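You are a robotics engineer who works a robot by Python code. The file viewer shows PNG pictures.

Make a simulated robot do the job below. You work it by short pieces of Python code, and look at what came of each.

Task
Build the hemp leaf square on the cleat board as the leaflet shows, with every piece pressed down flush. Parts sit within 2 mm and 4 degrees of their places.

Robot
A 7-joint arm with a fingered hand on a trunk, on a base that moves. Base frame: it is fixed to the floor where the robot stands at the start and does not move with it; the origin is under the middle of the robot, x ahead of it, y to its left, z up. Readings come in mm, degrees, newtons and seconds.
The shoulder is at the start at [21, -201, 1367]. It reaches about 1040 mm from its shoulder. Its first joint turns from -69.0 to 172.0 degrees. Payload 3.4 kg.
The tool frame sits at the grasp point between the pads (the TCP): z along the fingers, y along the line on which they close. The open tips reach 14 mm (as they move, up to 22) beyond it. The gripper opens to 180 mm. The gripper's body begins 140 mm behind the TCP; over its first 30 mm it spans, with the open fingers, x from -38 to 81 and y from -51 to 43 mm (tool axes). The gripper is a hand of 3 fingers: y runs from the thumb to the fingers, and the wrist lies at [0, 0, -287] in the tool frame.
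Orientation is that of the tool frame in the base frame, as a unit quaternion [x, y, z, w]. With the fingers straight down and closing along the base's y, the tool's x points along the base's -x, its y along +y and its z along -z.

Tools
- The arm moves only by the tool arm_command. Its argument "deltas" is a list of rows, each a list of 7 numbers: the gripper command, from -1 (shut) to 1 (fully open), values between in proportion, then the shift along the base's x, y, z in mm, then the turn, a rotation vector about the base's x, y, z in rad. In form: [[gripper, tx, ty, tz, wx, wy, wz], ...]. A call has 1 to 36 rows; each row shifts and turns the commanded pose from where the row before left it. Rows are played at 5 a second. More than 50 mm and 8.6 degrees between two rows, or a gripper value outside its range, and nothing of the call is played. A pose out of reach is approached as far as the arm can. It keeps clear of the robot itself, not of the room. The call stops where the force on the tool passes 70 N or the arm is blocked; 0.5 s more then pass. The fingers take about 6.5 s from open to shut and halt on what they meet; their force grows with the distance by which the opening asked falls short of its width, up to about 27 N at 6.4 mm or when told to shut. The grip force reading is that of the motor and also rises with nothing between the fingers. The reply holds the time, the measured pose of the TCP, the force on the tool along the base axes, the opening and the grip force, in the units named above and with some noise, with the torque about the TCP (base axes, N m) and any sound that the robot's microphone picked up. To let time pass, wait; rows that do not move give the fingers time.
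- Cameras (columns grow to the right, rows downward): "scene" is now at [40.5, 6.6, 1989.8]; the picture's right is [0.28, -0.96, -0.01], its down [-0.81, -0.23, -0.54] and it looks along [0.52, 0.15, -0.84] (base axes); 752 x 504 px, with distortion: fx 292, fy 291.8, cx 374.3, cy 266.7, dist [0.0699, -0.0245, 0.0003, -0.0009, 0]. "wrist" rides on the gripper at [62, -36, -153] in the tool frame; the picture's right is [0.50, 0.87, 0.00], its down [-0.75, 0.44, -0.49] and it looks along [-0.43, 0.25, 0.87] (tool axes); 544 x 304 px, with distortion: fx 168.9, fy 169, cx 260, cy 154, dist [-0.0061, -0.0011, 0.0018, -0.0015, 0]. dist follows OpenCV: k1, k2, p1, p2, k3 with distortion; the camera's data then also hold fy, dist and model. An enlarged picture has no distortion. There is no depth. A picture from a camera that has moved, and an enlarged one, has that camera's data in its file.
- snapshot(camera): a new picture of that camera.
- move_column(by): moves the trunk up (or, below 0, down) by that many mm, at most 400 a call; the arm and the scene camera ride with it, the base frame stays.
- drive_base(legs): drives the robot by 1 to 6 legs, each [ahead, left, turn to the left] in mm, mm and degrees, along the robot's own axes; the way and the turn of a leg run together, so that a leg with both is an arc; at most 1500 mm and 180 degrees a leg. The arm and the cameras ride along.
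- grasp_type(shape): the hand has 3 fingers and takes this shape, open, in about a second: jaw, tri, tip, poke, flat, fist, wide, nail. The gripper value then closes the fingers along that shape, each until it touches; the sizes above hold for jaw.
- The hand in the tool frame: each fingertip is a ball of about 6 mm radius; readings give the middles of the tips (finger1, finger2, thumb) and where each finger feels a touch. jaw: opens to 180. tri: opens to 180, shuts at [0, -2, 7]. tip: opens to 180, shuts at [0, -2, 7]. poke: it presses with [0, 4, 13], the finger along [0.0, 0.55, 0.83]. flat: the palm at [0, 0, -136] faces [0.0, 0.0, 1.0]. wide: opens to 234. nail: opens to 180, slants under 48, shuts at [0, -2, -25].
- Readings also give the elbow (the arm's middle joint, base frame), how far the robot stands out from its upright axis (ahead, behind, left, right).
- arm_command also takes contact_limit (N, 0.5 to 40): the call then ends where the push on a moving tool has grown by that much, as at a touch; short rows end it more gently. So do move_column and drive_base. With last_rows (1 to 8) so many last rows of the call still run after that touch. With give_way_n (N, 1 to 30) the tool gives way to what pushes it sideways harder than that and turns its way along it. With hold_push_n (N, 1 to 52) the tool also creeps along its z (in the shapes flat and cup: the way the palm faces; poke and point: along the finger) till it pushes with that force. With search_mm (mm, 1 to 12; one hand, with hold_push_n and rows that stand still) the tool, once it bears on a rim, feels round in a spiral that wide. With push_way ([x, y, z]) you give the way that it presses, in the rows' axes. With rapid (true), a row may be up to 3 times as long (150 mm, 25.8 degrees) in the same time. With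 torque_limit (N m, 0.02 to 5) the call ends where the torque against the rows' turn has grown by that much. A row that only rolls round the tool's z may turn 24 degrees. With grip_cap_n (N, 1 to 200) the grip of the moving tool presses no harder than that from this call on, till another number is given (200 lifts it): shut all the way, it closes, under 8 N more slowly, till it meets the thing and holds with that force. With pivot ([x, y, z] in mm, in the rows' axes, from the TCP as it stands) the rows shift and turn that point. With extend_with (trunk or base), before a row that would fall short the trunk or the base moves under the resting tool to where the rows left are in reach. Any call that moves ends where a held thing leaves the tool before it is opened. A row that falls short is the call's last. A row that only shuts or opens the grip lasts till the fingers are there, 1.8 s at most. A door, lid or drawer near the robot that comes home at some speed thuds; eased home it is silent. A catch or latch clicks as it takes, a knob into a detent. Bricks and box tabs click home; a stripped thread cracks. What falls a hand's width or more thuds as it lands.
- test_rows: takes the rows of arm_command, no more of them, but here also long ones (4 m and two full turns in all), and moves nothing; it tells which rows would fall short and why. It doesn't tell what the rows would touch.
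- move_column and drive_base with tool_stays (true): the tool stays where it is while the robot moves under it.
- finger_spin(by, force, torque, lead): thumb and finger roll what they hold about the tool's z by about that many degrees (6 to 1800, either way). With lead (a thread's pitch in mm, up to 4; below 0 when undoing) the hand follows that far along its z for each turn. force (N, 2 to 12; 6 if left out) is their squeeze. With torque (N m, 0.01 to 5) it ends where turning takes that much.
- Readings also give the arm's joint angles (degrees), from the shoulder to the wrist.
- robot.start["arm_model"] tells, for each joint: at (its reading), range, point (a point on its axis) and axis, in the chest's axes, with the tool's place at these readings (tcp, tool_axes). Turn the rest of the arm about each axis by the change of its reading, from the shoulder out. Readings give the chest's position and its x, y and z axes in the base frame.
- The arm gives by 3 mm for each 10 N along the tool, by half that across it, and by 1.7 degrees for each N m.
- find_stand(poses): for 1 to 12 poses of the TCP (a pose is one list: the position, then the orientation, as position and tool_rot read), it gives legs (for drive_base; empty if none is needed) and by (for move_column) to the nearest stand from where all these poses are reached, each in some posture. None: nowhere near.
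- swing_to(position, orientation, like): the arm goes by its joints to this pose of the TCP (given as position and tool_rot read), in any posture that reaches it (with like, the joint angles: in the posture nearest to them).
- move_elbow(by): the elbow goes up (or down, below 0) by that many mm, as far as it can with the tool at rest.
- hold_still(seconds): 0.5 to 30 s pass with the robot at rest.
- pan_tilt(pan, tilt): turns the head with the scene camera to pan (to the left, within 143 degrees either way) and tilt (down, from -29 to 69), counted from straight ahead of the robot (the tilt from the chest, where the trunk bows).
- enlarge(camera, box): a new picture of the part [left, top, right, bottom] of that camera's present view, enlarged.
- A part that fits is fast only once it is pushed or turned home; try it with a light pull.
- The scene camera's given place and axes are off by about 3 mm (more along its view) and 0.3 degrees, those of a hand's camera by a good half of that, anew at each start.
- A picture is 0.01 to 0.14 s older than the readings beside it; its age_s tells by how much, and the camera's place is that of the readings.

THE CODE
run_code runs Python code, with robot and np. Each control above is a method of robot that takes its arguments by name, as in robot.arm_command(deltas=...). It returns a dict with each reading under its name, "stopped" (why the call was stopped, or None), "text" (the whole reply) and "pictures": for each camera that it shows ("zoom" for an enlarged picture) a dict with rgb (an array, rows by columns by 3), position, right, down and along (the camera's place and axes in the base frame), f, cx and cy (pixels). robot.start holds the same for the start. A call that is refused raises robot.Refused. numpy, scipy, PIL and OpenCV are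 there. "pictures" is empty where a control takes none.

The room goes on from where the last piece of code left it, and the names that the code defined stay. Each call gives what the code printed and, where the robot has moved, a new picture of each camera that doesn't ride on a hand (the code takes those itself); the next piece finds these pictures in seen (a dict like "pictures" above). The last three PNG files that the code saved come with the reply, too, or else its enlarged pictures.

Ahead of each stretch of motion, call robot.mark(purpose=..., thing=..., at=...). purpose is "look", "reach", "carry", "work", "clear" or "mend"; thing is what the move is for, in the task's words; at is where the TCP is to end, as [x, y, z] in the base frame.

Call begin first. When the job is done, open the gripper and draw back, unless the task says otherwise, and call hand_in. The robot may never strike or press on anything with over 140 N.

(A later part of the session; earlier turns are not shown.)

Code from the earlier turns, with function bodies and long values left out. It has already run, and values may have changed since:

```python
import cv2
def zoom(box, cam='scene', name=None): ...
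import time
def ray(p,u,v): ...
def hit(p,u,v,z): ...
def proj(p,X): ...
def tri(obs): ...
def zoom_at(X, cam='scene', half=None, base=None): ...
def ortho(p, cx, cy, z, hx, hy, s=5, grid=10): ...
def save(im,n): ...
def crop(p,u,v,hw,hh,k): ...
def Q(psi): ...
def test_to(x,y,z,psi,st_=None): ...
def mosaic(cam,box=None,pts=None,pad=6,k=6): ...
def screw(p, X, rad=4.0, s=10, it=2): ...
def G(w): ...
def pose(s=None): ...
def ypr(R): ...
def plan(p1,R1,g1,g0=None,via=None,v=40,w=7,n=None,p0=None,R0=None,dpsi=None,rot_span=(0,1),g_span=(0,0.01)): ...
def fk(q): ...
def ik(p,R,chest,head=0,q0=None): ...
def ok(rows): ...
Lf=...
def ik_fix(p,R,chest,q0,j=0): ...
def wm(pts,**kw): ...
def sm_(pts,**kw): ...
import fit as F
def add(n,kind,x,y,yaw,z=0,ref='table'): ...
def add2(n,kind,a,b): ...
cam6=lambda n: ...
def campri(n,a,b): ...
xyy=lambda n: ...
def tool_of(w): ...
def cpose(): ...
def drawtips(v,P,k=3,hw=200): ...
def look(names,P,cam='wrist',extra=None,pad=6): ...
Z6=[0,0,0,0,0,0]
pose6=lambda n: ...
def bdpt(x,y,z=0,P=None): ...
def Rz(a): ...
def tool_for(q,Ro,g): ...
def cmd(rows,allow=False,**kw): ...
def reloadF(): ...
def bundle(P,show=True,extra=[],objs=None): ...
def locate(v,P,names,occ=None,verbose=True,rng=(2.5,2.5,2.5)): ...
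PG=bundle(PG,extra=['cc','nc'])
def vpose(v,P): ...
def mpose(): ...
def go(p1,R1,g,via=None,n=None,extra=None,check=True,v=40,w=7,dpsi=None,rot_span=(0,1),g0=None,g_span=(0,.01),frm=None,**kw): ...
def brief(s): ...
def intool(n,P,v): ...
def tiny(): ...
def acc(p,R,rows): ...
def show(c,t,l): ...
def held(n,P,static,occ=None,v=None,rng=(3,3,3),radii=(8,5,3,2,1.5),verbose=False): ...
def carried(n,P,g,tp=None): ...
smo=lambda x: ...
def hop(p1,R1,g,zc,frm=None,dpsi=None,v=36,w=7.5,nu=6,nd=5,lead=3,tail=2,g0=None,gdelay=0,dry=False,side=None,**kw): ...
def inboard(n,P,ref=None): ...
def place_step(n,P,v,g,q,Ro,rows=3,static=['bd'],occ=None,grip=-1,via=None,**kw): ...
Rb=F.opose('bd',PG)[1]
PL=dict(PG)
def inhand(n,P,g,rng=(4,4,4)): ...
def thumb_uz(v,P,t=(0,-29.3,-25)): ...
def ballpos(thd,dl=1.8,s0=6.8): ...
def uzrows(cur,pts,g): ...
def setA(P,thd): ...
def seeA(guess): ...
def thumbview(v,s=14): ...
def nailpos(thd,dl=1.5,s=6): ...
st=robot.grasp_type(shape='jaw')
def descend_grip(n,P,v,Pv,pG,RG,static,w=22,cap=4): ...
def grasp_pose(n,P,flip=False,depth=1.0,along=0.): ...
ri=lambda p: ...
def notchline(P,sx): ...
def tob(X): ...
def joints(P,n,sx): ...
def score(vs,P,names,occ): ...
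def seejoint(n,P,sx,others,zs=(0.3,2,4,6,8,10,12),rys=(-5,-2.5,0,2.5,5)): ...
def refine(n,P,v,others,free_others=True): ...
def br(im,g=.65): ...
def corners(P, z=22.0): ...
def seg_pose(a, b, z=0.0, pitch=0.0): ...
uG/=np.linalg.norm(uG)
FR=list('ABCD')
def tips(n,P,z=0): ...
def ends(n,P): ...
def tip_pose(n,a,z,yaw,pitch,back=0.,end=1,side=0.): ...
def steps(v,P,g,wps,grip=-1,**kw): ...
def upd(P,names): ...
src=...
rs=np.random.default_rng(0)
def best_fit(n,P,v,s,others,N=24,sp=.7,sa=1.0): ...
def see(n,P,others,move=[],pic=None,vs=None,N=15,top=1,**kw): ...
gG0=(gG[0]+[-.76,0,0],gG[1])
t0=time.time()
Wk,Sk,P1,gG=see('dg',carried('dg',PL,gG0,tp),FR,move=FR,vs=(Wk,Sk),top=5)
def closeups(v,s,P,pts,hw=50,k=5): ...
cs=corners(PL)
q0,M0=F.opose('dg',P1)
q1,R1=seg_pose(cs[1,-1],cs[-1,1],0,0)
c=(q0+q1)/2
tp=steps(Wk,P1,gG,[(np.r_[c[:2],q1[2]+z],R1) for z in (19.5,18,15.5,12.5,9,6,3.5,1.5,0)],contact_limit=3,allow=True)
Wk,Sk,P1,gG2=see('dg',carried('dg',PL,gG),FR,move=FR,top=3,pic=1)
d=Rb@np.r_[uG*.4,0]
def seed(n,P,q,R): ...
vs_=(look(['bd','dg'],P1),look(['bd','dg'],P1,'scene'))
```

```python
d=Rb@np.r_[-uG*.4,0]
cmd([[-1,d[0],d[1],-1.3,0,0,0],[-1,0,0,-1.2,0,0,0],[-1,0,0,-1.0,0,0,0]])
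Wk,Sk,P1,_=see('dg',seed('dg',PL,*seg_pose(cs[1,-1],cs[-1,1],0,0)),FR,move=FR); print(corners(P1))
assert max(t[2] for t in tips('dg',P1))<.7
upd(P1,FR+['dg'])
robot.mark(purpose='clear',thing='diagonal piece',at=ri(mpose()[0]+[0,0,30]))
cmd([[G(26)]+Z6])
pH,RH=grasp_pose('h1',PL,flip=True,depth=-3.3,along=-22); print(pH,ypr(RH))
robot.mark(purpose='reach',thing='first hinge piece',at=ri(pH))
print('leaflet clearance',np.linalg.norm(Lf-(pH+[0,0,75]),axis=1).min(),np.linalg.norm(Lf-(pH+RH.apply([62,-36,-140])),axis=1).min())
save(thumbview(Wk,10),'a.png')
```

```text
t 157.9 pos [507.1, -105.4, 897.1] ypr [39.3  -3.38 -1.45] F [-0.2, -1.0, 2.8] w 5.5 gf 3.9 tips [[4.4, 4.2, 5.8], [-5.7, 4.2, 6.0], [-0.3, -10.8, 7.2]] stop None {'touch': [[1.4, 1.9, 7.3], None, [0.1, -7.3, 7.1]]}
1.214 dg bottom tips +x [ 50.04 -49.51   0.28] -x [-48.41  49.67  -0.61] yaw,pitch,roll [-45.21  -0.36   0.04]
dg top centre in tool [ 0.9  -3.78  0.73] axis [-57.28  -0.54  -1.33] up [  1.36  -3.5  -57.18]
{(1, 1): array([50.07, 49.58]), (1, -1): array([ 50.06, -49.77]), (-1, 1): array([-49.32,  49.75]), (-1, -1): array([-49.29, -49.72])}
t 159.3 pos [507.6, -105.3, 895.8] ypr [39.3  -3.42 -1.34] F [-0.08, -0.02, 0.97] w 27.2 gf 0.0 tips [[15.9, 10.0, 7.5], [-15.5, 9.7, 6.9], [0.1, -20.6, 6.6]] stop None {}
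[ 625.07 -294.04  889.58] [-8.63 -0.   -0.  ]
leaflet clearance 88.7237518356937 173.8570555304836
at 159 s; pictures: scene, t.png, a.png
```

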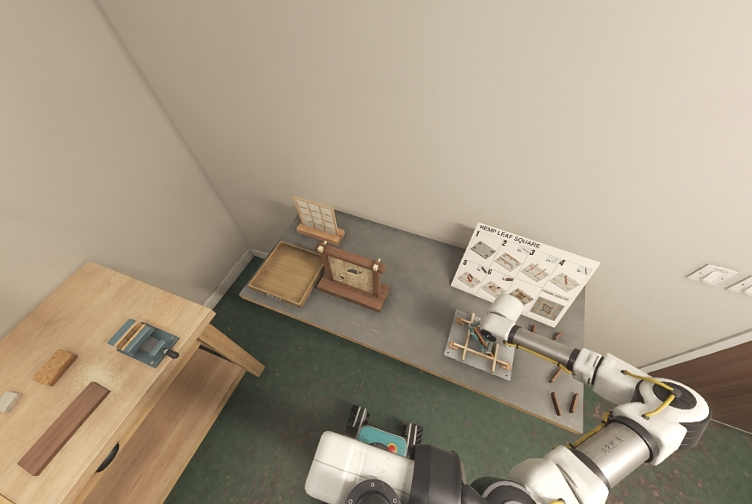

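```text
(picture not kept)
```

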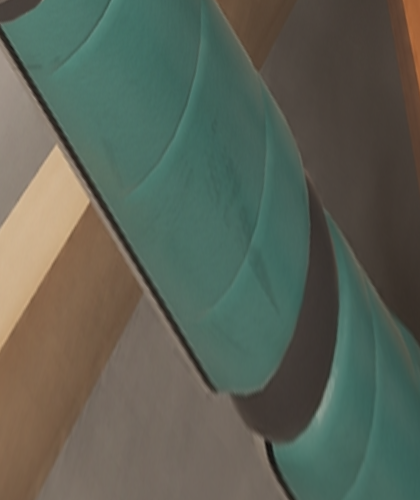

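```python
PL['dg.ry']=0.;PL['dg.rx']=0.;PL['dg.z']=PL['bd.z']+.3-PL['table']
hop(pH+[0,0,17],RH,G(26),925,nu=5,nd=3,tail=1)
def check_piece(n,static=[]):
    v=look([n]+static,PL,pad=10); P=locate(v,PL,[n]+static,verbose=False)
    T=dict(P); T['_kind']=dict(P['_kind']); k0=P['_kind'][n]; T['_kind'][n]='tmp'
    for x in('L','a','b'): T['tmp'+x]=P[k0+x]
    F.fit(T,[(v,[n])],xyy(n)+['tmp'+x for x in('L','a','b','db')],radii=(4,3,2,1.5))
    q,M=F.opose(n,P); save(br(ortho(F.corrected(v,P),q[0],q[1],q[2]+23.3,40,26,s=9,grid=0)),'a.png'); intool(n,P,v); return v,P
Wk,P1=check_piece('h1',['k1'])
```

```text
t 162.5 pos [624.9, -293.4, 907.1] ypr [-8.49  0.13  0.22] F [0.0, -0.5, -0.3] w 27.3 gf 0.1 tips [[17.3, 10.3, 7.0], [-16.8, 10.2, 6.5], [0.1, -20.6, 6.6]] stop None {}
  err [ 0.25  1.28 -0.23] [0.17 0.2  0.19] q [87.2, 51.6, -112.6, 74.2, 95.2, -65.6, -59.9]
n 384 rms 0.086 h1.x=602.65(0.27) h1.y=-294.71(0.05) h1.yaw=171.34(0.07) tmpL=71.35(0.54) tmpa=8.46(0.17) tmpb=1.83(0.80) tmpdb=-0.37(0.38)
h1 top centre in tool [21.93 -5.5  19.94] axis [57.3   0.2   0.21] up [  0.21   0.15 -57.3 ]
at 163 s; pictures: scene, a.png
```

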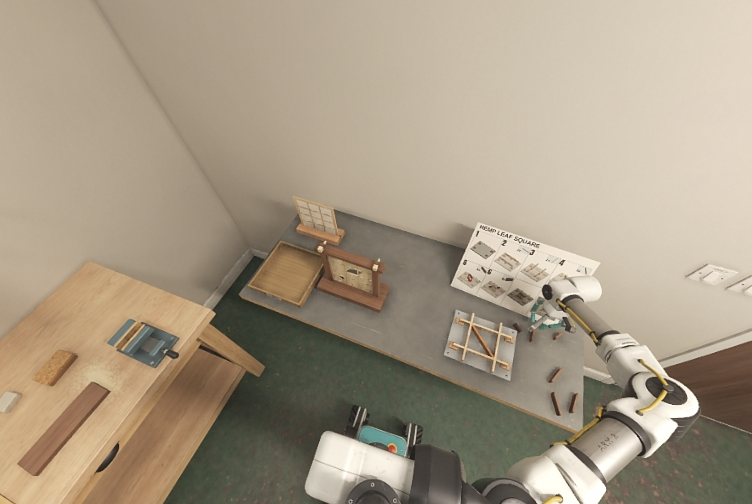

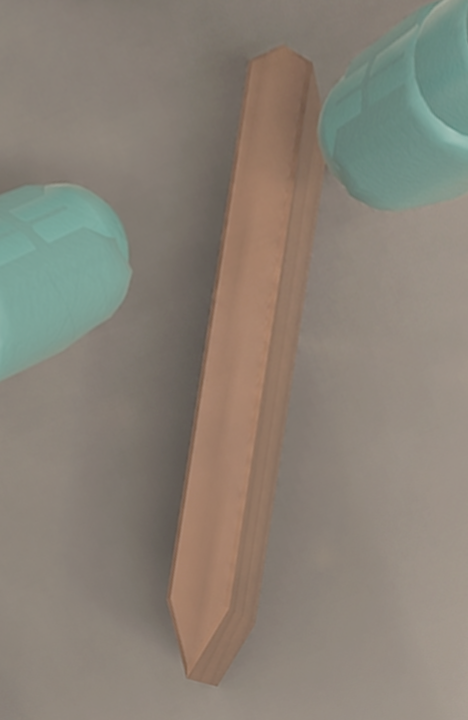

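```python
pH,RH=grasp_pose('h1',PL,flip=True,depth=-3.3,along=-21)
gH=descend_grip('h1',PL,Wk,P1,pH,RH,['k1'])
def slots(P):
    cs=corners(P,12); FLc,NRc=cs[1,-1],cs[-1,1]; u=(FLc-NRc)/np.linalg.norm(FLc-NRc); nn=np.array([-u[1],u[0]]); out={}
    for name,sg,C_ in (('1',1,cs[1,1]),('2',-1,cs[-1,-1])):
        vs=[]
        for E in (FLc,NRc):
            e=(C_-E)/np.linalg.norm(C_-E); vs.append(E+e*3.5/abs(e@nn))
        w=np.array([np.linalg.norm(vs[1]-C_),np.linalg.norm(vs[0]-C_),np.linalg.norm(vs[0]-vs[1])]); I=(w[:,None]*np.array([vs[0],vs[1],C_])).sum(0)/w.sum()
        out[name]=dict(F=vs[0],N=vs[1],C=C_,I=I)
    return out
SL=slots(PL); print(SL)
yawof=lambda d:float(np.degrees(np.arctan2(d[1],d[0])))
a=SL['1']['N']; yw_=yawof(a-SL['1']['I']); print(yw_,np.linalg.norm(a-SL['1']['I']))
robot.mark(purpose='carry',thing='first hinge piece',at=ri(tool_for(*tip_pose('h1',a,0,yw_,0),gH)[0]))
cmd([[-1,0,0,1.5,0,0,0],[-1,0,0,2.5,0,0,0]])
Wk,P1,gH2=held('h1',carried('h1',PL,gH),['k1']); save(F.overlay(Wk,P1,['h1'],1.5,pad=80),'a.png')
```

```text
t 163.7 pos [624.5, -294.4, 888.8] ypr [-8.83  0.11 -0.01] F [0.1, 0.3, -0.1] w 21.9 gf 0.1 tips [[15.1, 7.5, 7.7], [-14.9, 9.2, 7.4], [0.1, -16.9, 7.3]] stop None {}
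  err [ 0.46 -0.5  -0.89] [ 0.15 -0.08 -0.24] q [85.3, 51.1, -112.5, 73.0, 94.6, -63.9, -59.8]
h1 top centre in tool [22.2  -3.44  2.49] axis [57.3  -0.26 -0.14] up [ -0.14   0.18 -57.3 ]
  residual [-1.09  0.84  0.73]
t 165.1 pos [622.8, -294.6, 889.0] ypr [-8.83  0.11 -0.01] F [0.04, 0.0, -0.16] w 7.0 gf 4.1 tips [[5.1, 5.1, 7.3], [-6.0, 5.0, 6.8], [0.4, -12.1, 7.0]] stop None {'touch': [[4.5, 1.3, 6.4], [-4.0, 1.2, 6.9], [0.2, -7.1, 7.0]]}
{'1': {'F': array([ 50.05, -44.85]), 'N': array([-44.38,  49.71]), 'C': array([50.06, 49.55]), 'I': array([22.41, 21.95])}, '2': {'F': array([ 45.1, -49.8]), 'N': array([-49.33,  44.77]), 'C': array([-49.3 , -49.75]), 'I': array([-21.65, -22.1 ])}}
157.43148877676268 72.33252502435816
t 165.9 pos [621.5, -294.1, 892.1] ypr [-8.83  0.    0.  ] F [0.4, 0.5, 0.2] w 7.4 gf 3.8 tips [[5.6, 4.1, 7.1], [-4.8, 4.2, 6.6], [0.4, -12.1, 7.0]] stop None {'touch': [[4.2, -0.3, 6.9], [-4.5, 0.3, 7.2], [-0.1, -7.7, 6.4]]}
n 356 rms 0.093 h1.x=601.82(0.08) h1.y=-293.76(0.06) h1.z=3.67(0.38) h1.yaw=170.74(0.09) h1.rx=-2.34(0.14) h1.ry=1.52(0.28)
h1 top centre in tool [21.12 -4.    2.95] axis [57.28  0.38  1.41] up [  1.42  -2.25 -57.24]
at 166 s; pictures: scene, a.png
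```

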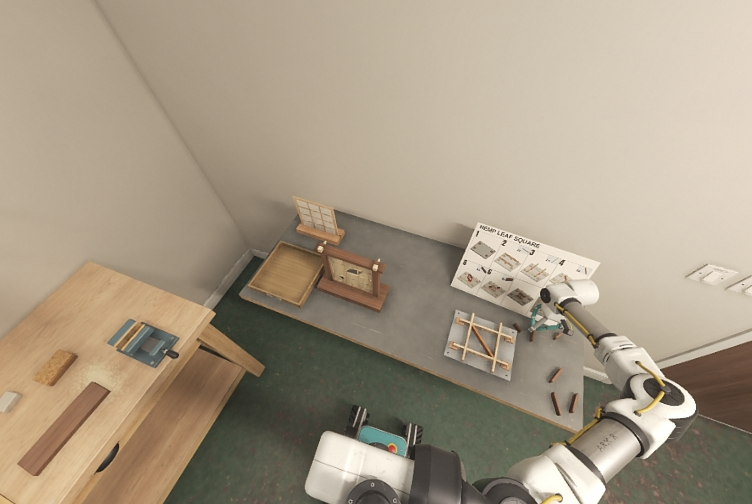

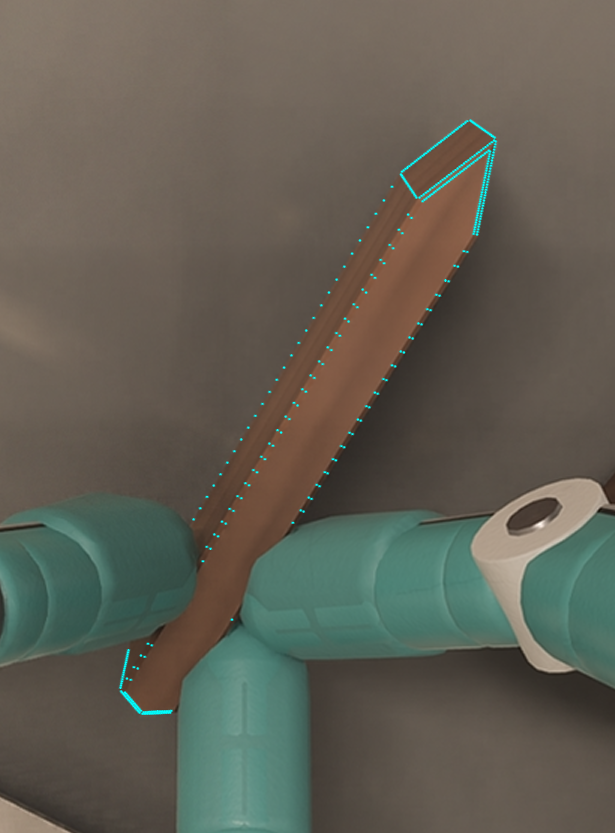

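```python
pT,RT=tool_for(*tip_pose('h1',a,31,yw_,0,6),gH2)
hop(pT,RT,-1,945,nu=6,lead=5,nd=3,tail=1,v=30)
IN=FR+['dg']
Wk,Sk,P1,gH=see('h1',carried('h1',PL,gH2),IN,move=IN,pic=1.3,sa=2,top=2)
```

```text
t 170.5 pos [482.6, -91.9, 932.1] ypr [61.75 -2.36 -1.41] F [0.9, 0.2, 0.2] w 6.9 gf 4.2 tips [[5.6, 4.1, 7.1], [-4.8, 4.2, 6.6], [0.4, -12.1, 7.0]] stop None {'touch': [[2.6, 0.4, 7.3], [-2.7, 0.2, 7.2], [-0.2, -8.4, 6.2]]}
  err [ 0.31 -1.47  1.5 ] [ 0.   -0.05  0.01] q [93.5, 56.7, -118.9, 122.3, 74.4, -69.0, -83.4]
  alt 1.070 h1 bottom tips +x [-39.86  47.05  33.66] -x [25.95 18.97 33.47] yaw,pitch,roll [156.9   -0.16   0.35]
dg bottom tips +x [ 49.55 -49.19  -0.  ] -x [-48.72  50.17  -0.  ] yaw,pitch,roll [-45.32   0.     0.  ]
1.072 h1 bottom tips +x [-39.88  47.06  33.73] -x [25.93 18.99 33.41] yaw,pitch,roll [156.9   -0.25   0.34]
h1 top centre in tool [21.03 -3.69  2.98] axis [57.28  0.95  1.06] up [  1.09  -1.97 -57.26]
at 171 s; pictures: scene, a.png
```

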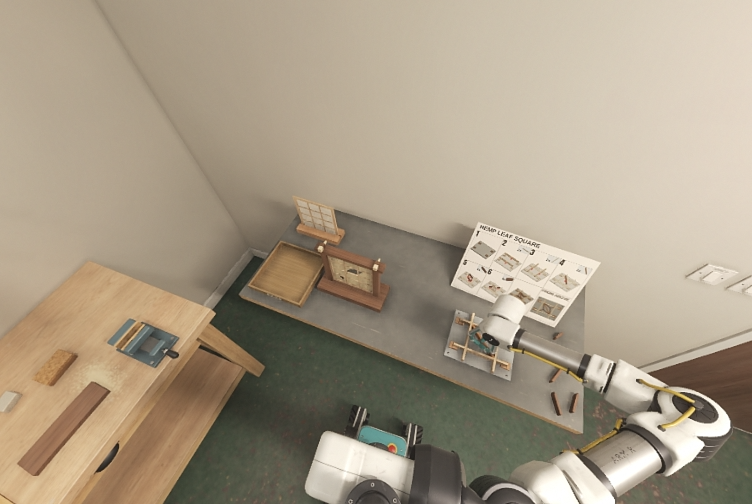

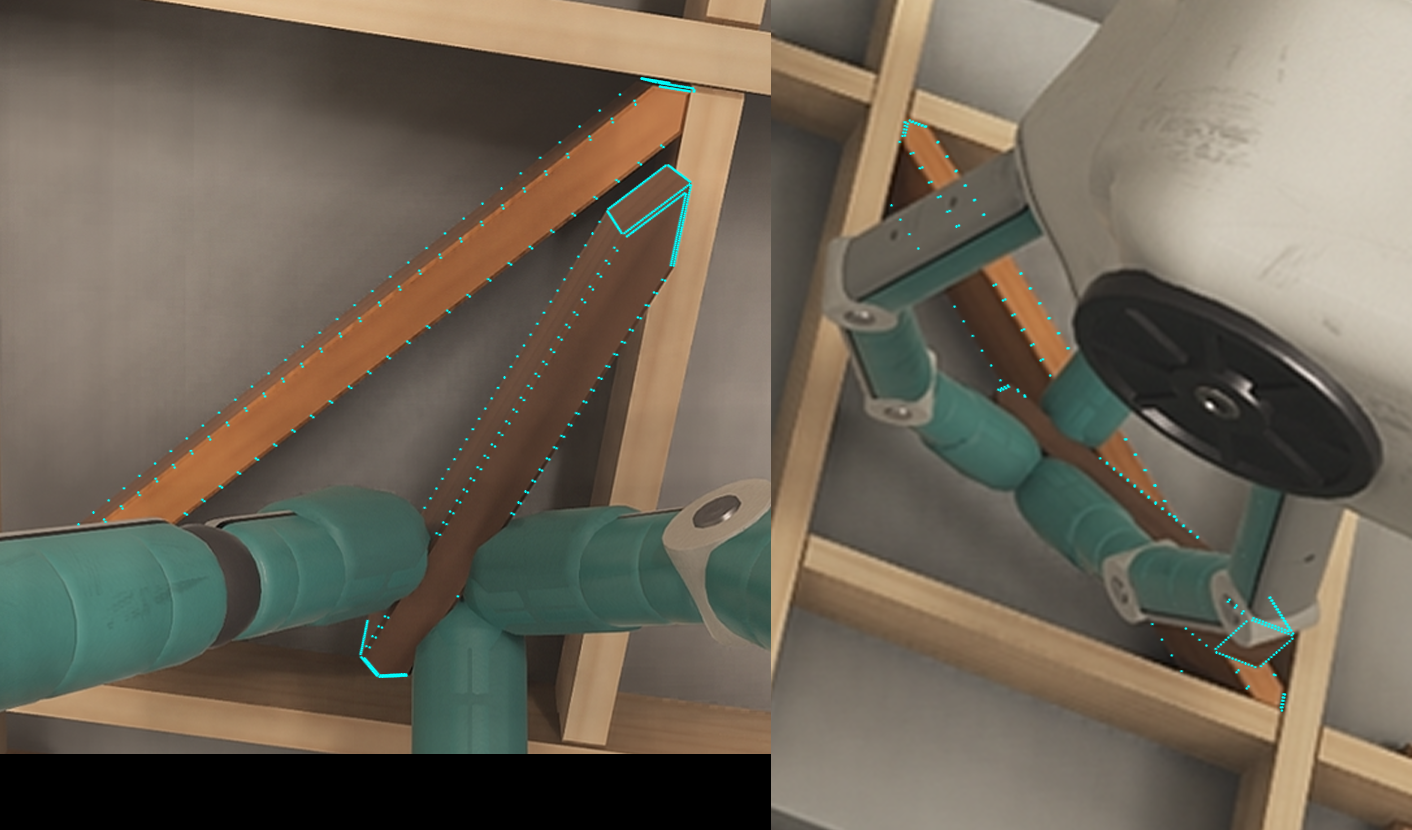

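```python
upd(P1,IN); SL=slots(PL); print(SL['1']); a=SL['1']['N']; yw_=yawof(a-SL['1']['I'])
tp=steps(Wk,P1,gH,[tip_pose('h1',a,z,yw_,0,b) for z,b in ((30,6),(25,6),(20,6),(15,6),(10,5.5),(5.5,4.5),(2.5,3),(1.5,1.3))],contact_limit=3,allow=True)
Wk,Sk,P1,gH=see('h1',carried('h1',PL,gH),IN,move=IN,top=2); print(slots(P1)['1'])
```

```text
{'F': array([ 50.06, -44.79]), 'N': array([-44.44,  49.74]), 'C': array([50.09, 49.61]), 'I': array([22.42, 21.99])}
t 172.5 pos [481.2, -94.9, 903.5] ypr [62.26 -1.8  -1.22] F [-0.3, -0.8, -0.1] w 6.8 gf 3.7 tips [[5.6, 4.1, 7.1], [-4.8, 4.2, 6.6], [0.4, -12.1, 7.0]] stop None {'touch': [[3.4, 0.6, 7.2], [-2.3, 1.2, 7.6], [0.4, -7.2, 6.4]]}
  alt 1.137 h1 bottom tips +x [-42.07  47.64   1.47] -x [24.15 20.63  3.59] yaw,pitch,roll [157.81   1.7    0.26]
dg bottom tips +x [ 49.65 -49.15  -0.  ] -x [-49.01  49.83  -0.  ] yaw,pitch,roll [-45.09   0.     0.  ]
1.144 h1 bottom tips +x [-42.31  47.72   1.77] -x [23.94 20.73  3.42] yaw,pitch,roll [157.83   1.32   0.28]
h1 top centre in tool [21.75 -3.76  2.94] axis [57.25  0.56  2.27] up [  2.29  -1.63 -57.23]
{'F': array([ 50.09, -44.79]), 'N': array([-44.39,  49.76]), 'C': array([50.11, 49.61]), 'I': array([22.45, 22.  ])}
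at 173 s; pictures: scene, t.png
```

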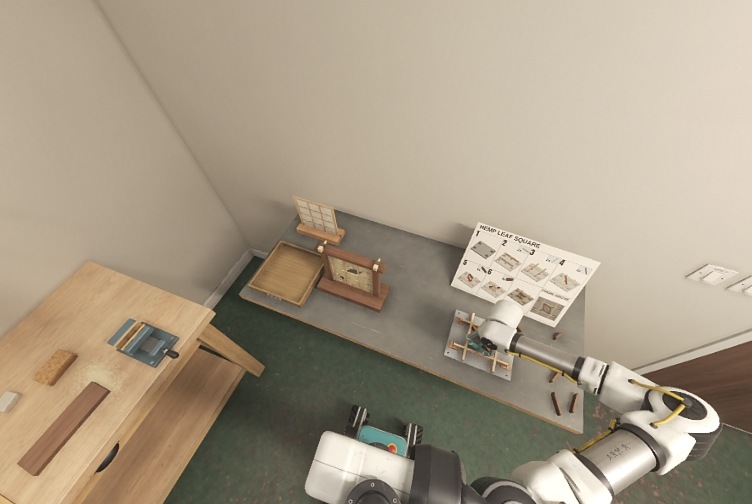

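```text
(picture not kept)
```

```python
tp=steps(Wk,P1,gH,[tip_pose('h1',a,z,yw_,p_,b) for z,b,p_ in ((1.2,1.2,.7),(.7,0,.2),(-.3,-.3,0))],contact_limit=3,allow=True)
Wk,Sk,P1,gH=see('h1',seed('h1',PL,*tip_pose('h1',a,0.3,yw_,0,0.3)),IN,move=IN,top=2); print(slots(P1)['1'])
```

```text
t 173.5 pos [478.5, -96.2, 898.9] ypr [62.01 -2.73 -0.57] F [-0.4, -0.7, 1.3] w 6.8 gf 4.1 tips [[5.6, 4.1, 7.1], [-4.8, 4.2, 6.6], [0.4, -12.1, 7.0]] stop None {'touch': [[3.6, 0.8, 6.6], [-2.9, 0.8, 7.2], [-0.2, -7.9, 7.0]]}
  alt 1.164 h1 bottom tips +x [-44.42  49.63  -0.43] -x [21.84 22.65  0.4 ] yaw,pitch,roll [157.84   0.67   0.15]
dg bottom tips +x [ 49.6  -49.23  -0.  ] -x [-49.01  49.8   -0.  ] yaw,pitch,roll [-45.12   0.     0.  ]
1.183 h1 bottom tips +x [-44.39  49.96   0.18] -x [21.64 22.42  0.52] yaw,pitch,roll [157.36   0.27   0.34]
h1 top centre in tool [21.86 -3.73  2.78] axis [57.25  0.71  2.34] up [  2.35  -1.45 -57.23]
{'F': array([ 50.07, -44.78]), 'N': array([-44.39,  49.76]), 'C': array([50.11, 49.6 ]), 'I': array([22.44, 21.99])}
at 173 s; pictures: scene, t.png
```

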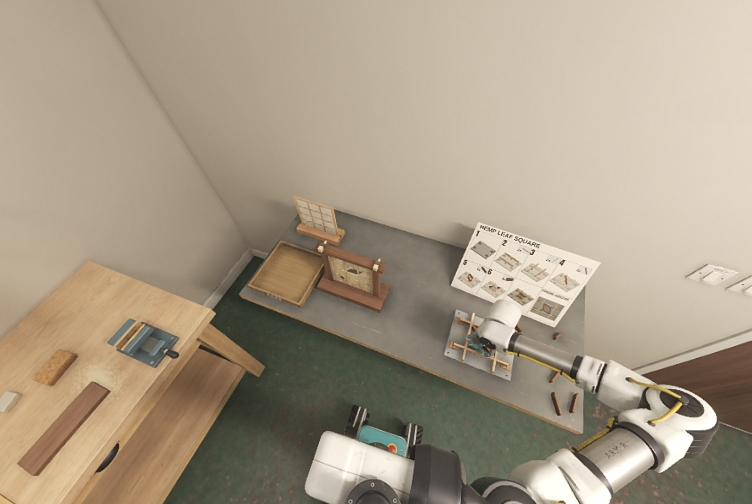

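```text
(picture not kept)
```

```python
robot.mark(purpose='clear',thing='first hinge piece',at=ri(mpose()[0]+[0,0,30]))
cmd([[G(17)]+Z6])
Wk,Sk,P1,gH=see('h1',P1,IN,move=IN); save(drawtips(Wk,PG,1.5),'a.png')
```

```text
t 174.8 pos [478.9, -96.1, 898.4] ypr [62.01 -2.73 -0.57] F [0.63, 0.35, 0.87] w 14.7 gf 0.0 tips [[8.8, 5.9, 7.2], [-8.7, 5.7, 7.1], [0.7, -14.4, 7.3]] stop None {'touch': [[15.4, 12.9, 5.6], None, None]}
dg bottom tips +x [ 49.69 -49.05  -0.  ] -x [-49.25  49.64  -0.  ] yaw,pitch,roll [-44.93   0.     0.  ]
1.175 h1 bottom tips +x [-44.18  49.5    0.25] -x [21.82 21.87 -0.07] yaw,pitch,roll [157.28  -0.26   0.05]
h1 top centre in tool [21.48 -3.99  2.55] axis [57.26  0.78  1.85] up [  1.87  -1.72 -57.24]
at 175 s; pictures: scene, t.png, a.png
```

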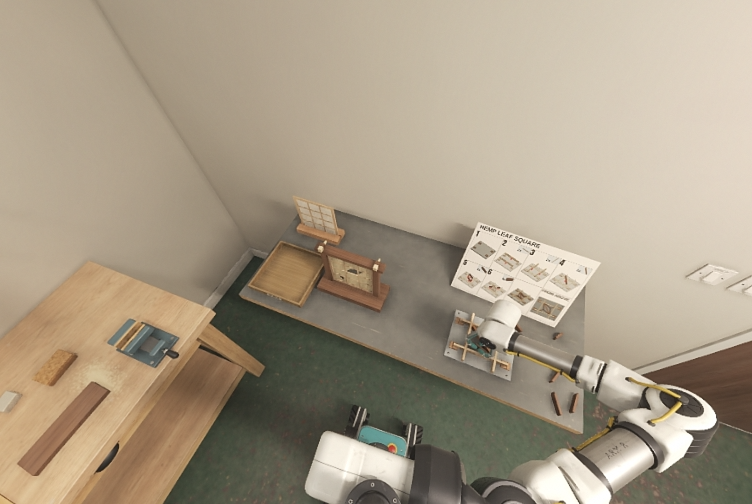

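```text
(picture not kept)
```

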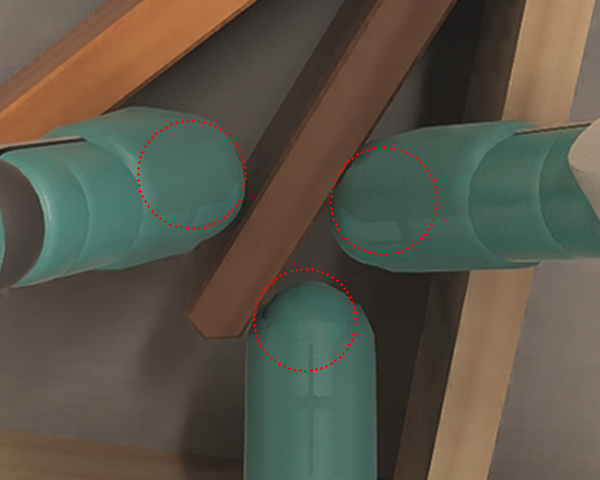

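```python
def settle(n,P):
    upd(P,[n]); PL[n+'.ry']=0.;PL[n+'.rx']=0.;PL[n+'.z']=PL['bd.z']+.3-PL['table']
upd(P1,IN); settle('h1',P1); IN=FR+['dg','h1']
pH,RH=grasp_pose('h3',PL,depth=-3.3,along=-21)
def rise_hop(p1,R1,g0,g,zc=930,pre=(2,4,7),**kw):
    p0,R0=mpose(); rows=[[g0,0,0,z,0,0,0] for z in pre]
    p0=p0+[0,0,sum(pre)]
    import io,contextlib
    global ok
    ok0=ok; ok=lambda r:True
    try:
        with contextlib.redirect_stdout(io.StringIO()): rows+=hop(p1,R1,g,zc,frm=(p0,R0),dry=True,nu=2,lead=1,nd=3,tail=1,**kw)
    finally: ok=ok0
    if not ok(rows): raise RuntimeError('out of reach')
    cmd(rows); p,R=mpose(); print('  err',p-p1,'q',st['joint angles'])
robot.mark(purpose='reach',thing='second hinge piece',at=ri(pH))
rise_hop(pH+[0,0,17],RH,G(17),G(26))
Wk,P1=check_piece('h3',['h4'])
Wx=look(['h2','h4'],PL); Px=locate(Wx,PL,['h2','h4','h3'],verbose=False)
for n in ('h4','h2'):
    T=dict(Px); T['_kind']=dict(Px['_kind']); k0=Px['_kind'][n]; T['_kind'][n]='tmp'
    for x in('L','a','b'): T['tmp'+x]=Px[k0+x]
    F.fit(T,[(Wx,[n])],xyy(n)+['tmp'+x for x in('L','a','b','db')],radii=(4,3,2,1.5))
Sk=look(['bd'],PL,'scene'); u,v=proj(Sk,bdpt(0,0,20)); save(crop(Sk,u,v,130,110,3),'b.png')
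```

```text
t 178.9 pos [344.9, -368.4, 905.0] ypr [14.82 -0.03  0.23] F [-0.6, -1.2, 0.2] w 26.4 gf 0.0 tips [[17.2, 9.5, 6.7], [-16.4, 9.3, 6.9], [-0.5, -19.1, 7.0]] stop None {}
  err [-2.25 -0.51 -1.32] q [93.8, 95.2, -121.9, 118.7, 75.0, -66.0, -78.1]
n 387 rms 0.135 h3.x=368.69(0.29) h3.y=-366.40(0.08) h3.yaw=14.63(0.09) tmpL=71.61(0.59) tmpa=8.46(0.82) tmpb=1.88(0.10) tmpdb=0.42(0.06)
h3 top centre in tool [-22.01  -4.48  19.05] axis [-57.3   -0.17  -0.32] up [  0.32   0.11 -57.3 ]
n 366 rms 0.144 h4.x=390.86(1.68) h4.y=-423.51(0.51) h4.yaw=-16.78(0.06) tmpL=75.20(3.51) tmpa=12.13(3.66) tmpb=1.89(0.10) tmpdb=0.43(0.06)
n 441 rms 0.139 h2.x=466.51(0.09) h2.y=-371.63(0.05) h2.yaw=-31.95(0.07) tmpL=71.54(0.19) tmpa=8.44(0.19) tmpb=1.92(0.14) tmpdb=-0.47(0.05)
at 179 s; pictures: scene, a.png, b.png
```

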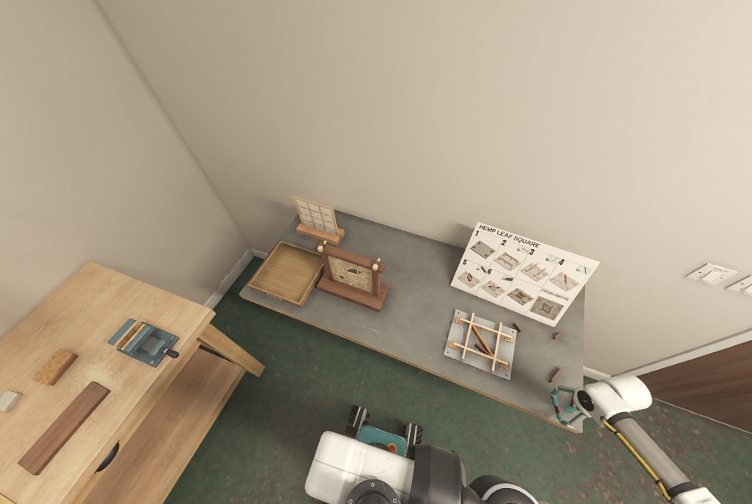

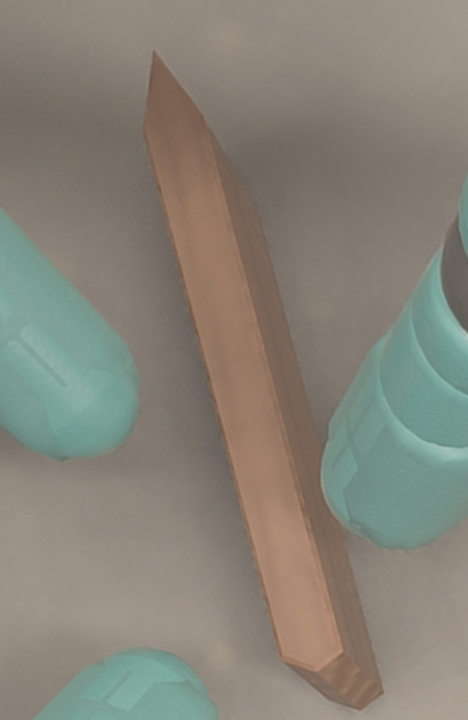

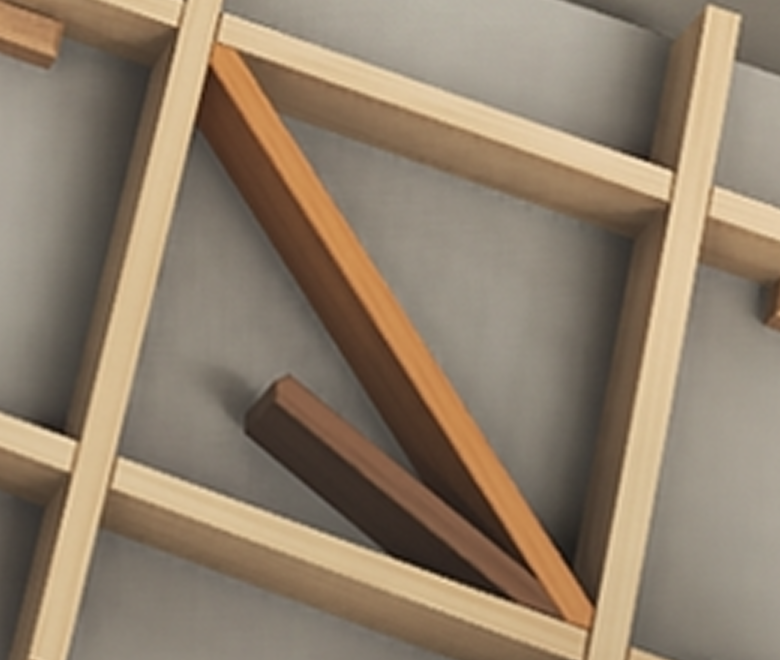

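```python
from scipy.spatial import ConvexHull
def poly(n,P):
    if n in FR: pts=F.box(-98,98,-3.5,3.5,12,12)
    else: pts=F.shape(P['_kind'][n],P,True)[1][0][:6]*[1,1,0]+[0,0,12]
    q,M=F.opose(n,P); X=np.array([tob(x) for x in pts@M.T+q])[:,:2]; return X[ConvexHull(X).vertices]
def gap(A,B):
    best=-1e9
    for X,Y in((A,B),(B,A)):
        eq=ConvexHull(X).equations; best=max(best,(Y@eq[:,:2].T+eq[:,2]).min(0).max())
    return best
def gaps(n,P,others): return {o:round(float(g),2) for o in others if (g:=gap(poly(n,P),poly(o,P)))<6}
SL=slots(PL); a=SL['1']['F']; yw_=yawof(a-SL['1']['I'])
for b,al_,sd in [(2,4,0),(3,6,-.5),(4,7,-.7),(4,8,-.7),(5,8,-.7)]: print(b,al_,gaps('h3',seed('h3',PL,*tip_pose('h3',a,0,yw_-al_,0,b,side=sd)),IN))
gH=descend_grip('h3',PL,Wk,P1,pH,RH,['h4'])
robot.mark(purpose='carry',thing='second hinge piece',at=ri(tool_for(*tip_pose('h3',a,0,yw_,0),gH)[0]))
pT,RT=tool_for(*tip_pose('h3',a,31,yw_-7,0,4,side=-.7),gH)
hop(pT,RT,-1,945,frm=(pH,RH),nu=7,lead=5,nd=3,tail=1,v=30)
Wk,Sk,P1,gH=see('h3',carried('h3',PL,gH),IN,move=IN,pic=1.3,sa=2,top=2)
```

```text
2 4 {'C': -0.01, 'dg': 0.83, 'h1': 2.24}
3 6 {'C': 0.37, 'dg': 0.93, 'h1': 4.14}
4 7 {'C': 0.62, 'dg': 1.3, 'h1': 5.13}
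4 8 {'C': 0.4, 'dg': 1.37}
5 8 {'C': 0.65, 'dg': 1.88}
t 179.9 pos [347.4, -368.5, 889.0] ypr [14.36  0.14 -0.21] F [-0.7, -0.2, -0.6] w 22.8 gf 0.0 tips [[15.3, 7.4, 6.6], [-13.8, 8.5, 7.7], [-0.6, -17.2, 7.8]] stop None {}
  err [ 0.28 -0.31  0.07] [ 0.21 -0.14 -0.25] q [92.3, 94.0, -123.0, 117.5, 74.2, -63.0, -77.2]
h3 top centre in tool [-19.91  -3.8    4.51] axis [-57.3    0.28   0.14] up [ -0.14   0.2  -57.3 ]
  residual [-1.09 -0.16 -1.18]
t 181.4 pos [344.8, -369.0, 889.2] ypr [14.36  0.26 -0.2 ] F [0.27, 0.16, 0.0] w 8.9 gf 3.7 tips [[6.3, 6.6, 5.9], [-4.9, 4.1, 6.1], [0.4, -10.5, 6.5]] stop None {'touch': [[6.0, 2.2, 5.7], [-5.3, 0.4, 6.6], [0.3, -5.8, 7.6]]}
t 186.6 pos [497.0, -72.0, 930.6] ypr [ 9.4  -0.01  0.11] F [0.7, -0.3, -0.2] w 7.4 gf 4.3 tips [[5.5, 6.3, 6.3], [-4.7, 4.7, 5.3], [0.4, -10.5, 6.5]] stop None {'touch': [[6.0, 1.7, 6.6], [-3.8, 1.9, 6.1], [-0.1, -6.5, 7.4]]}
  err [-2.08 -0.82 -1.69] [-0.1   0.11  0.05] q [90.8, 54.0, -114.8, 118.2, 78.0, -68.9, -33.2]
  alt 0.981 h3 bottom tips +x [ 49.65 -39.51  31.66] -x [31.09 29.59 31.14] yaw,pitch,roll [-74.96  -0.42   2.25]
dg bottom tips +x [ 49.35 -48.93  -0.  ] -x [-49.49  49.86  -0.  ] yaw,pitch,roll [-44.99   0.     0.  ]
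h1 bottom tips +x [-44.8   49.79  -0.  ] -x [20.98 21.64 -0.  ] yaw,pitch,roll [156.83   0.     0.  ]
0.985 h3 bottom tips +x [ 49.65 -39.48  31.73] -x [31.07 29.61 31.24] yaw,pitch,roll [-74.95  -0.39   2.27]
h3 top centre in tool [-20.49  -2.47   3.33] axis [-57.3   -0.45  -0.4 ] up [  0.42  -2.38 -57.25]
at 187 s; pictures: scene, a.png
```

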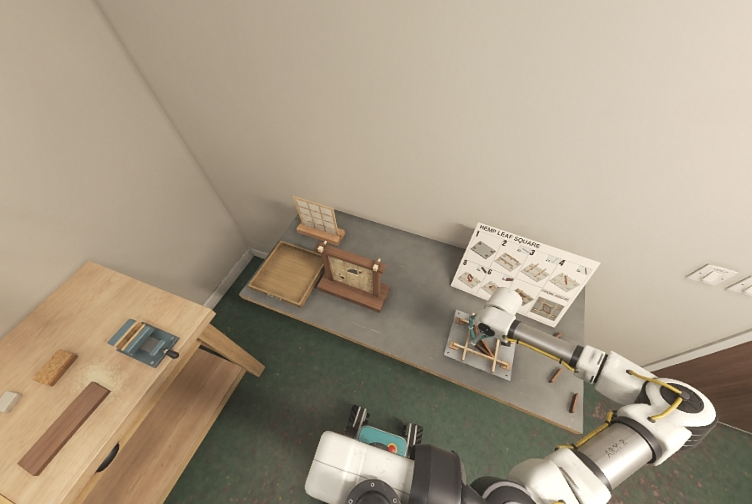

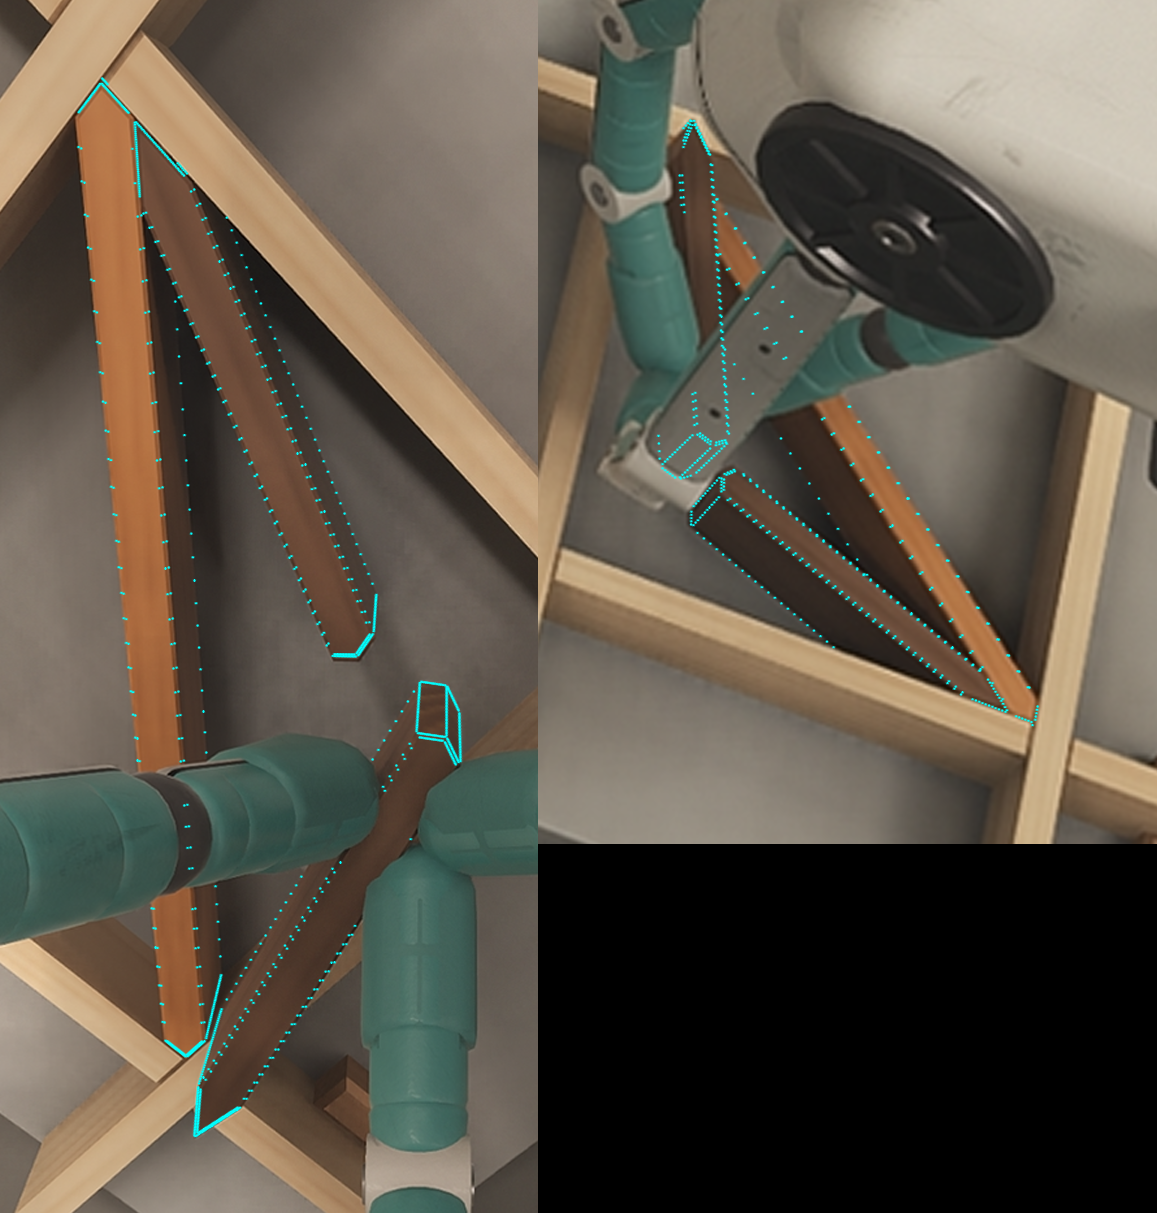

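```python
src=open('fit.py').read()
src=src.replace("query_pairs(6,","query_pairs(8 if v['cam']=='wrist' else 4,").replace("            if r<=2: wt[","            inf=np.concatenate([[len(s['n'])==2 and s['n']!='bd']*len(s['ei']) for s in sm])\n            wt[i[inf[i]&(key[i]//10000!=key[j]//10000)&(np.abs((tg[i]*tg[j]).sum(1))>.97)]]=.08\n            if r<=2: wt[")
open('fit.py','w').write(src); reloadF()
Wk,Sk,P1,gH=see('h3',P1,IN,move=IN,vs=(Wk,Sk),N=6)
upd(P1,IN); SL=slots(PL); print(SL['1']); a=SL['1']['F']; yw_=yawof(a-SL['1']['I'])
way=[(28,5,7.5,-1.2),(24,5,7.5,-1.2),(20.5,5,7.5,-1.2),(17,3,6,-.7),(13,1.6,4,-.4),(9,1.2,3,-.3),(5,1.1,2.3,-.2),(2,1.1,2,-.2)]
wps=[tip_pose('h3',a,z,yw_-al_,0,b,side=sd) for z,b,al_,sd in way]
for w_ in wps: print(gaps('h3',seed('h3',PL,*w_),IN))
tp=steps(Wk,P1,gH,wps,contact_limit=3,allow=True)
Wk,Sk,P1,gH=see('h3',carried('h3',PL,gH),IN,move=IN,top=2,pic=1.); print(slots(P1)['1'])
```

```text
dg bottom tips +x [ 49.14 -48.52  -0.  ] -x [-49.84  50.13  -0.  ] yaw,pitch,roll [-44.9   0.    0. ]
h1 bottom tips +x [-44.61  49.6   -0.  ] -x [21.23 21.58 -0.  ] yaw,pitch,roll [156.95   0.     0.  ]
0.990 h3 bottom tips +x [ 49.6  -39.35  32.22] -x [30.94 29.72 31.73] yaw,pitch,roll [-74.88  -0.39   2.36]
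h3 top centre in tool [-20.35  -2.56   2.83] axis [-57.3   -0.38  -0.4 ] up [  0.42  -2.47 -57.25]
{'F': array([ 49.82, -44.45]), 'N': array([-44.54,  49.74]), 'C': array([49.81, 49.72]), 'I': array([22.21, 22.12])}
{'C': 1.27, 'dg': 1.33, 'h1': 5.48}
{'C': 1.27, 'dg': 1.33, 'h1': 5.48}
{'C': 1.27, 'dg': 1.33, 'h1': 5.48}
{'C': 0.57, 'dg': 0.68, 'h1': 4.23}
{'C': 0.25, 'dg': 0.22, 'h1': 2.2}
{'A': 5.98, 'C': 0.21, 'dg': 0.11, 'h1': 1.13}
{'A': 5.91, 'C': 0.2, 'dg': 0.15, 'h1': 0.71}
{'A': 5.91, 'C': 0.26, 'dg': 0.14, 'h1': 0.58}
t 188.9 pos [502.5, -76.8, 902.5] ypr [14.7  -2.13 -0.51] F [0.4, -1.3, -0.4] w 7.9 gf 3.6 tips [[6.4, 5.6, 6.2], [-5.6, 4.7, 6.4], [0.0, -10.4, 7.3]] stop None {'touch': [[4.9, 0.5, 7.5], [-4.3, 1.8, 6.4], [-0.3, -6.3, 7.2]]}
  alt 0.962 h3 bottom tips +x [ 49.73 -44.1    2.44] -x [24.59 22.89  2.11] yaw,pitch,roll [-69.43  -0.26   0.85]
dg bottom tips +x [ 48.95 -48.69  -0.  ] -x [-49.83  50.16  -0.  ] yaw,pitch,roll [-45.02   0.     0.  ]
h1 bottom tips +x [-45.17  50.01  -0.  ] -x [20.59 21.81 -0.  ] yaw,pitch,roll [156.79   0.     0.  ]
0.970 h3 bottom tips +x [ 49.74 -44.05   2.52] -x [24.58 22.93  2.22] yaw,pitch,roll [-69.41  -0.24   0.92]
h3 top centre in tool [-20.25  -2.73   2.72] axis [-57.3   -0.09  -0.29] up [  0.29  -3.17 -57.21]
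{'F': array([ 49.98, -44.52]), 'N': array([-44.52,  49.76]), 'C': array([49.91, 49.74]), 'I': array([22.3 , 22.12])}
at 189 s; pictures: scene, t.png, a.png
```

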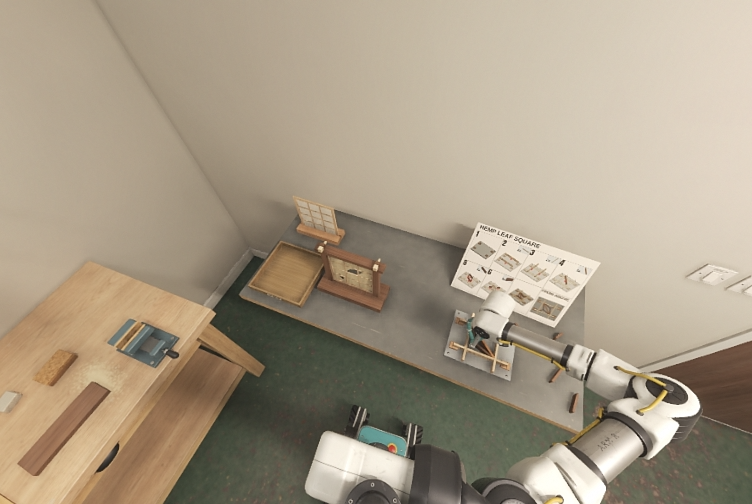

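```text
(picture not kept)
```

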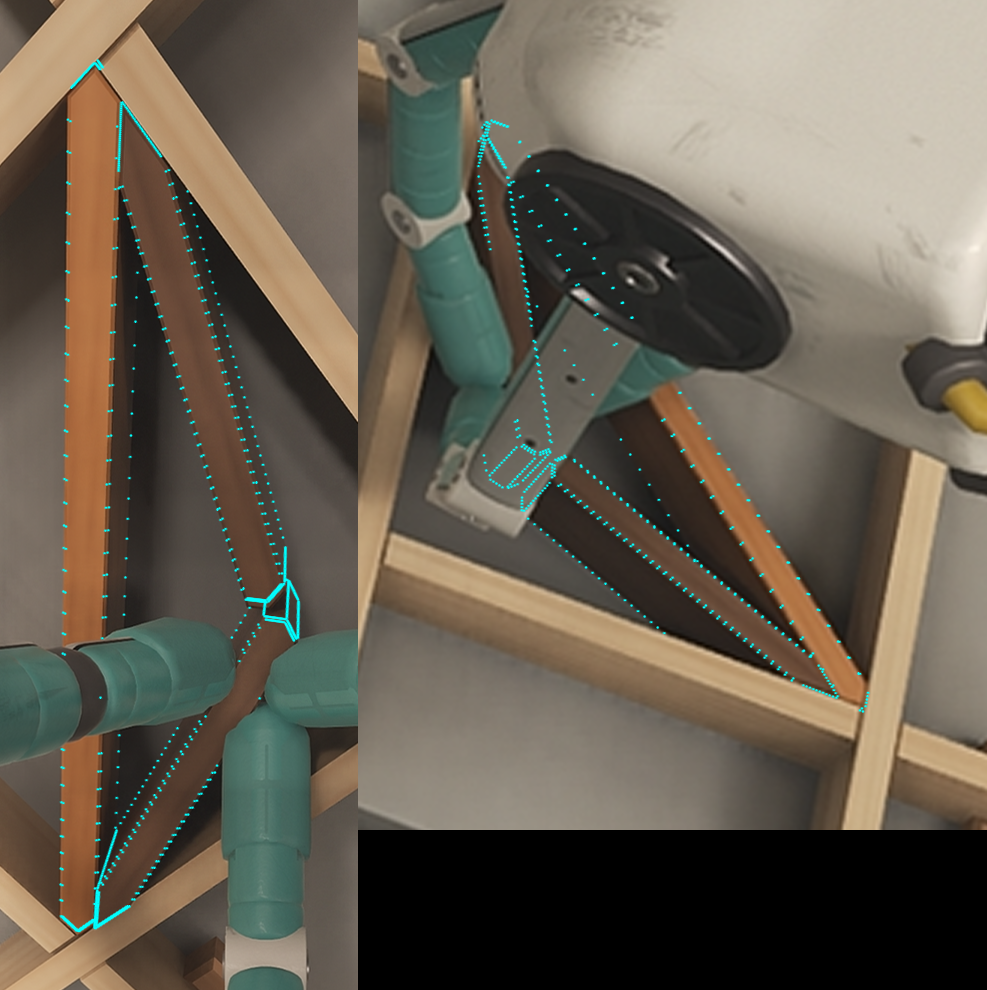

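```python
def bortho(v,P,c,half,s,z=23.8,names=[]):
    vc=F.corrected(v,P); xs=c[0]+half-np.arange(int(2*half*s))/s; ys=c[1]-half+np.arange(int(2*half*s))/s
    X,Y=np.meshgrid(xs,ys); W=bdpt(0,0,0)+np.stack([X,Y,0*X+z],-1)@Rb.T; uv=proj(vc,W).astype(np.float32)
    im=br(cv2.remap(v['rgb'],uv[...,0],uv[...,1],cv2.INTER_CUBIC),.6).copy()
    for x in range(int(np.ceil((c[0]-half)/2))*2,int(c[0]+half)+1,2):
        for y in range(int(np.ceil((c[1]-half)/2))*2,int(c[1]+half)+1,2):
            if half>30 and (x%10 or y%10): continue
            u,w=int((c[0]+half-x)*s),int((y-c[1]+half)*s); cv2.circle(im,(u,w),1,(255,255,0) if x%10==0 and y%10==0 else (0,160,255),-1)
            if x%10==0 and y%10==0 and half<=30: cv2.putText(im,'%d,%d'%(x,y),(u+3,w-3),0,.4,(255,255,0))
    for n in names:
        pl=poly(n,P); pts=np.c_[(c[0]+half-pl[:,0])*s,(pl[:,1]-c[1]+half)*s]
        for i in range(len(pts)):
            for f in np.arange(0,1,8/np.linalg.norm(pts[i]-pts[i-1])): q=pts[i]*(1-f)+pts[i-1]*f; cv2.circle(im,(int(q[0]),int(q[1])),0,(0,255,255),-1)
    return im
save(np.hstack([bortho(Wk,P1,(22,22),12,24,names=['h1','h3']),bortho(Wk,P1,(-42,46),12,24,names=['h1','dg','B','D'])]),'a.png')
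```

```text
at 189 s; pictures: a.png
```

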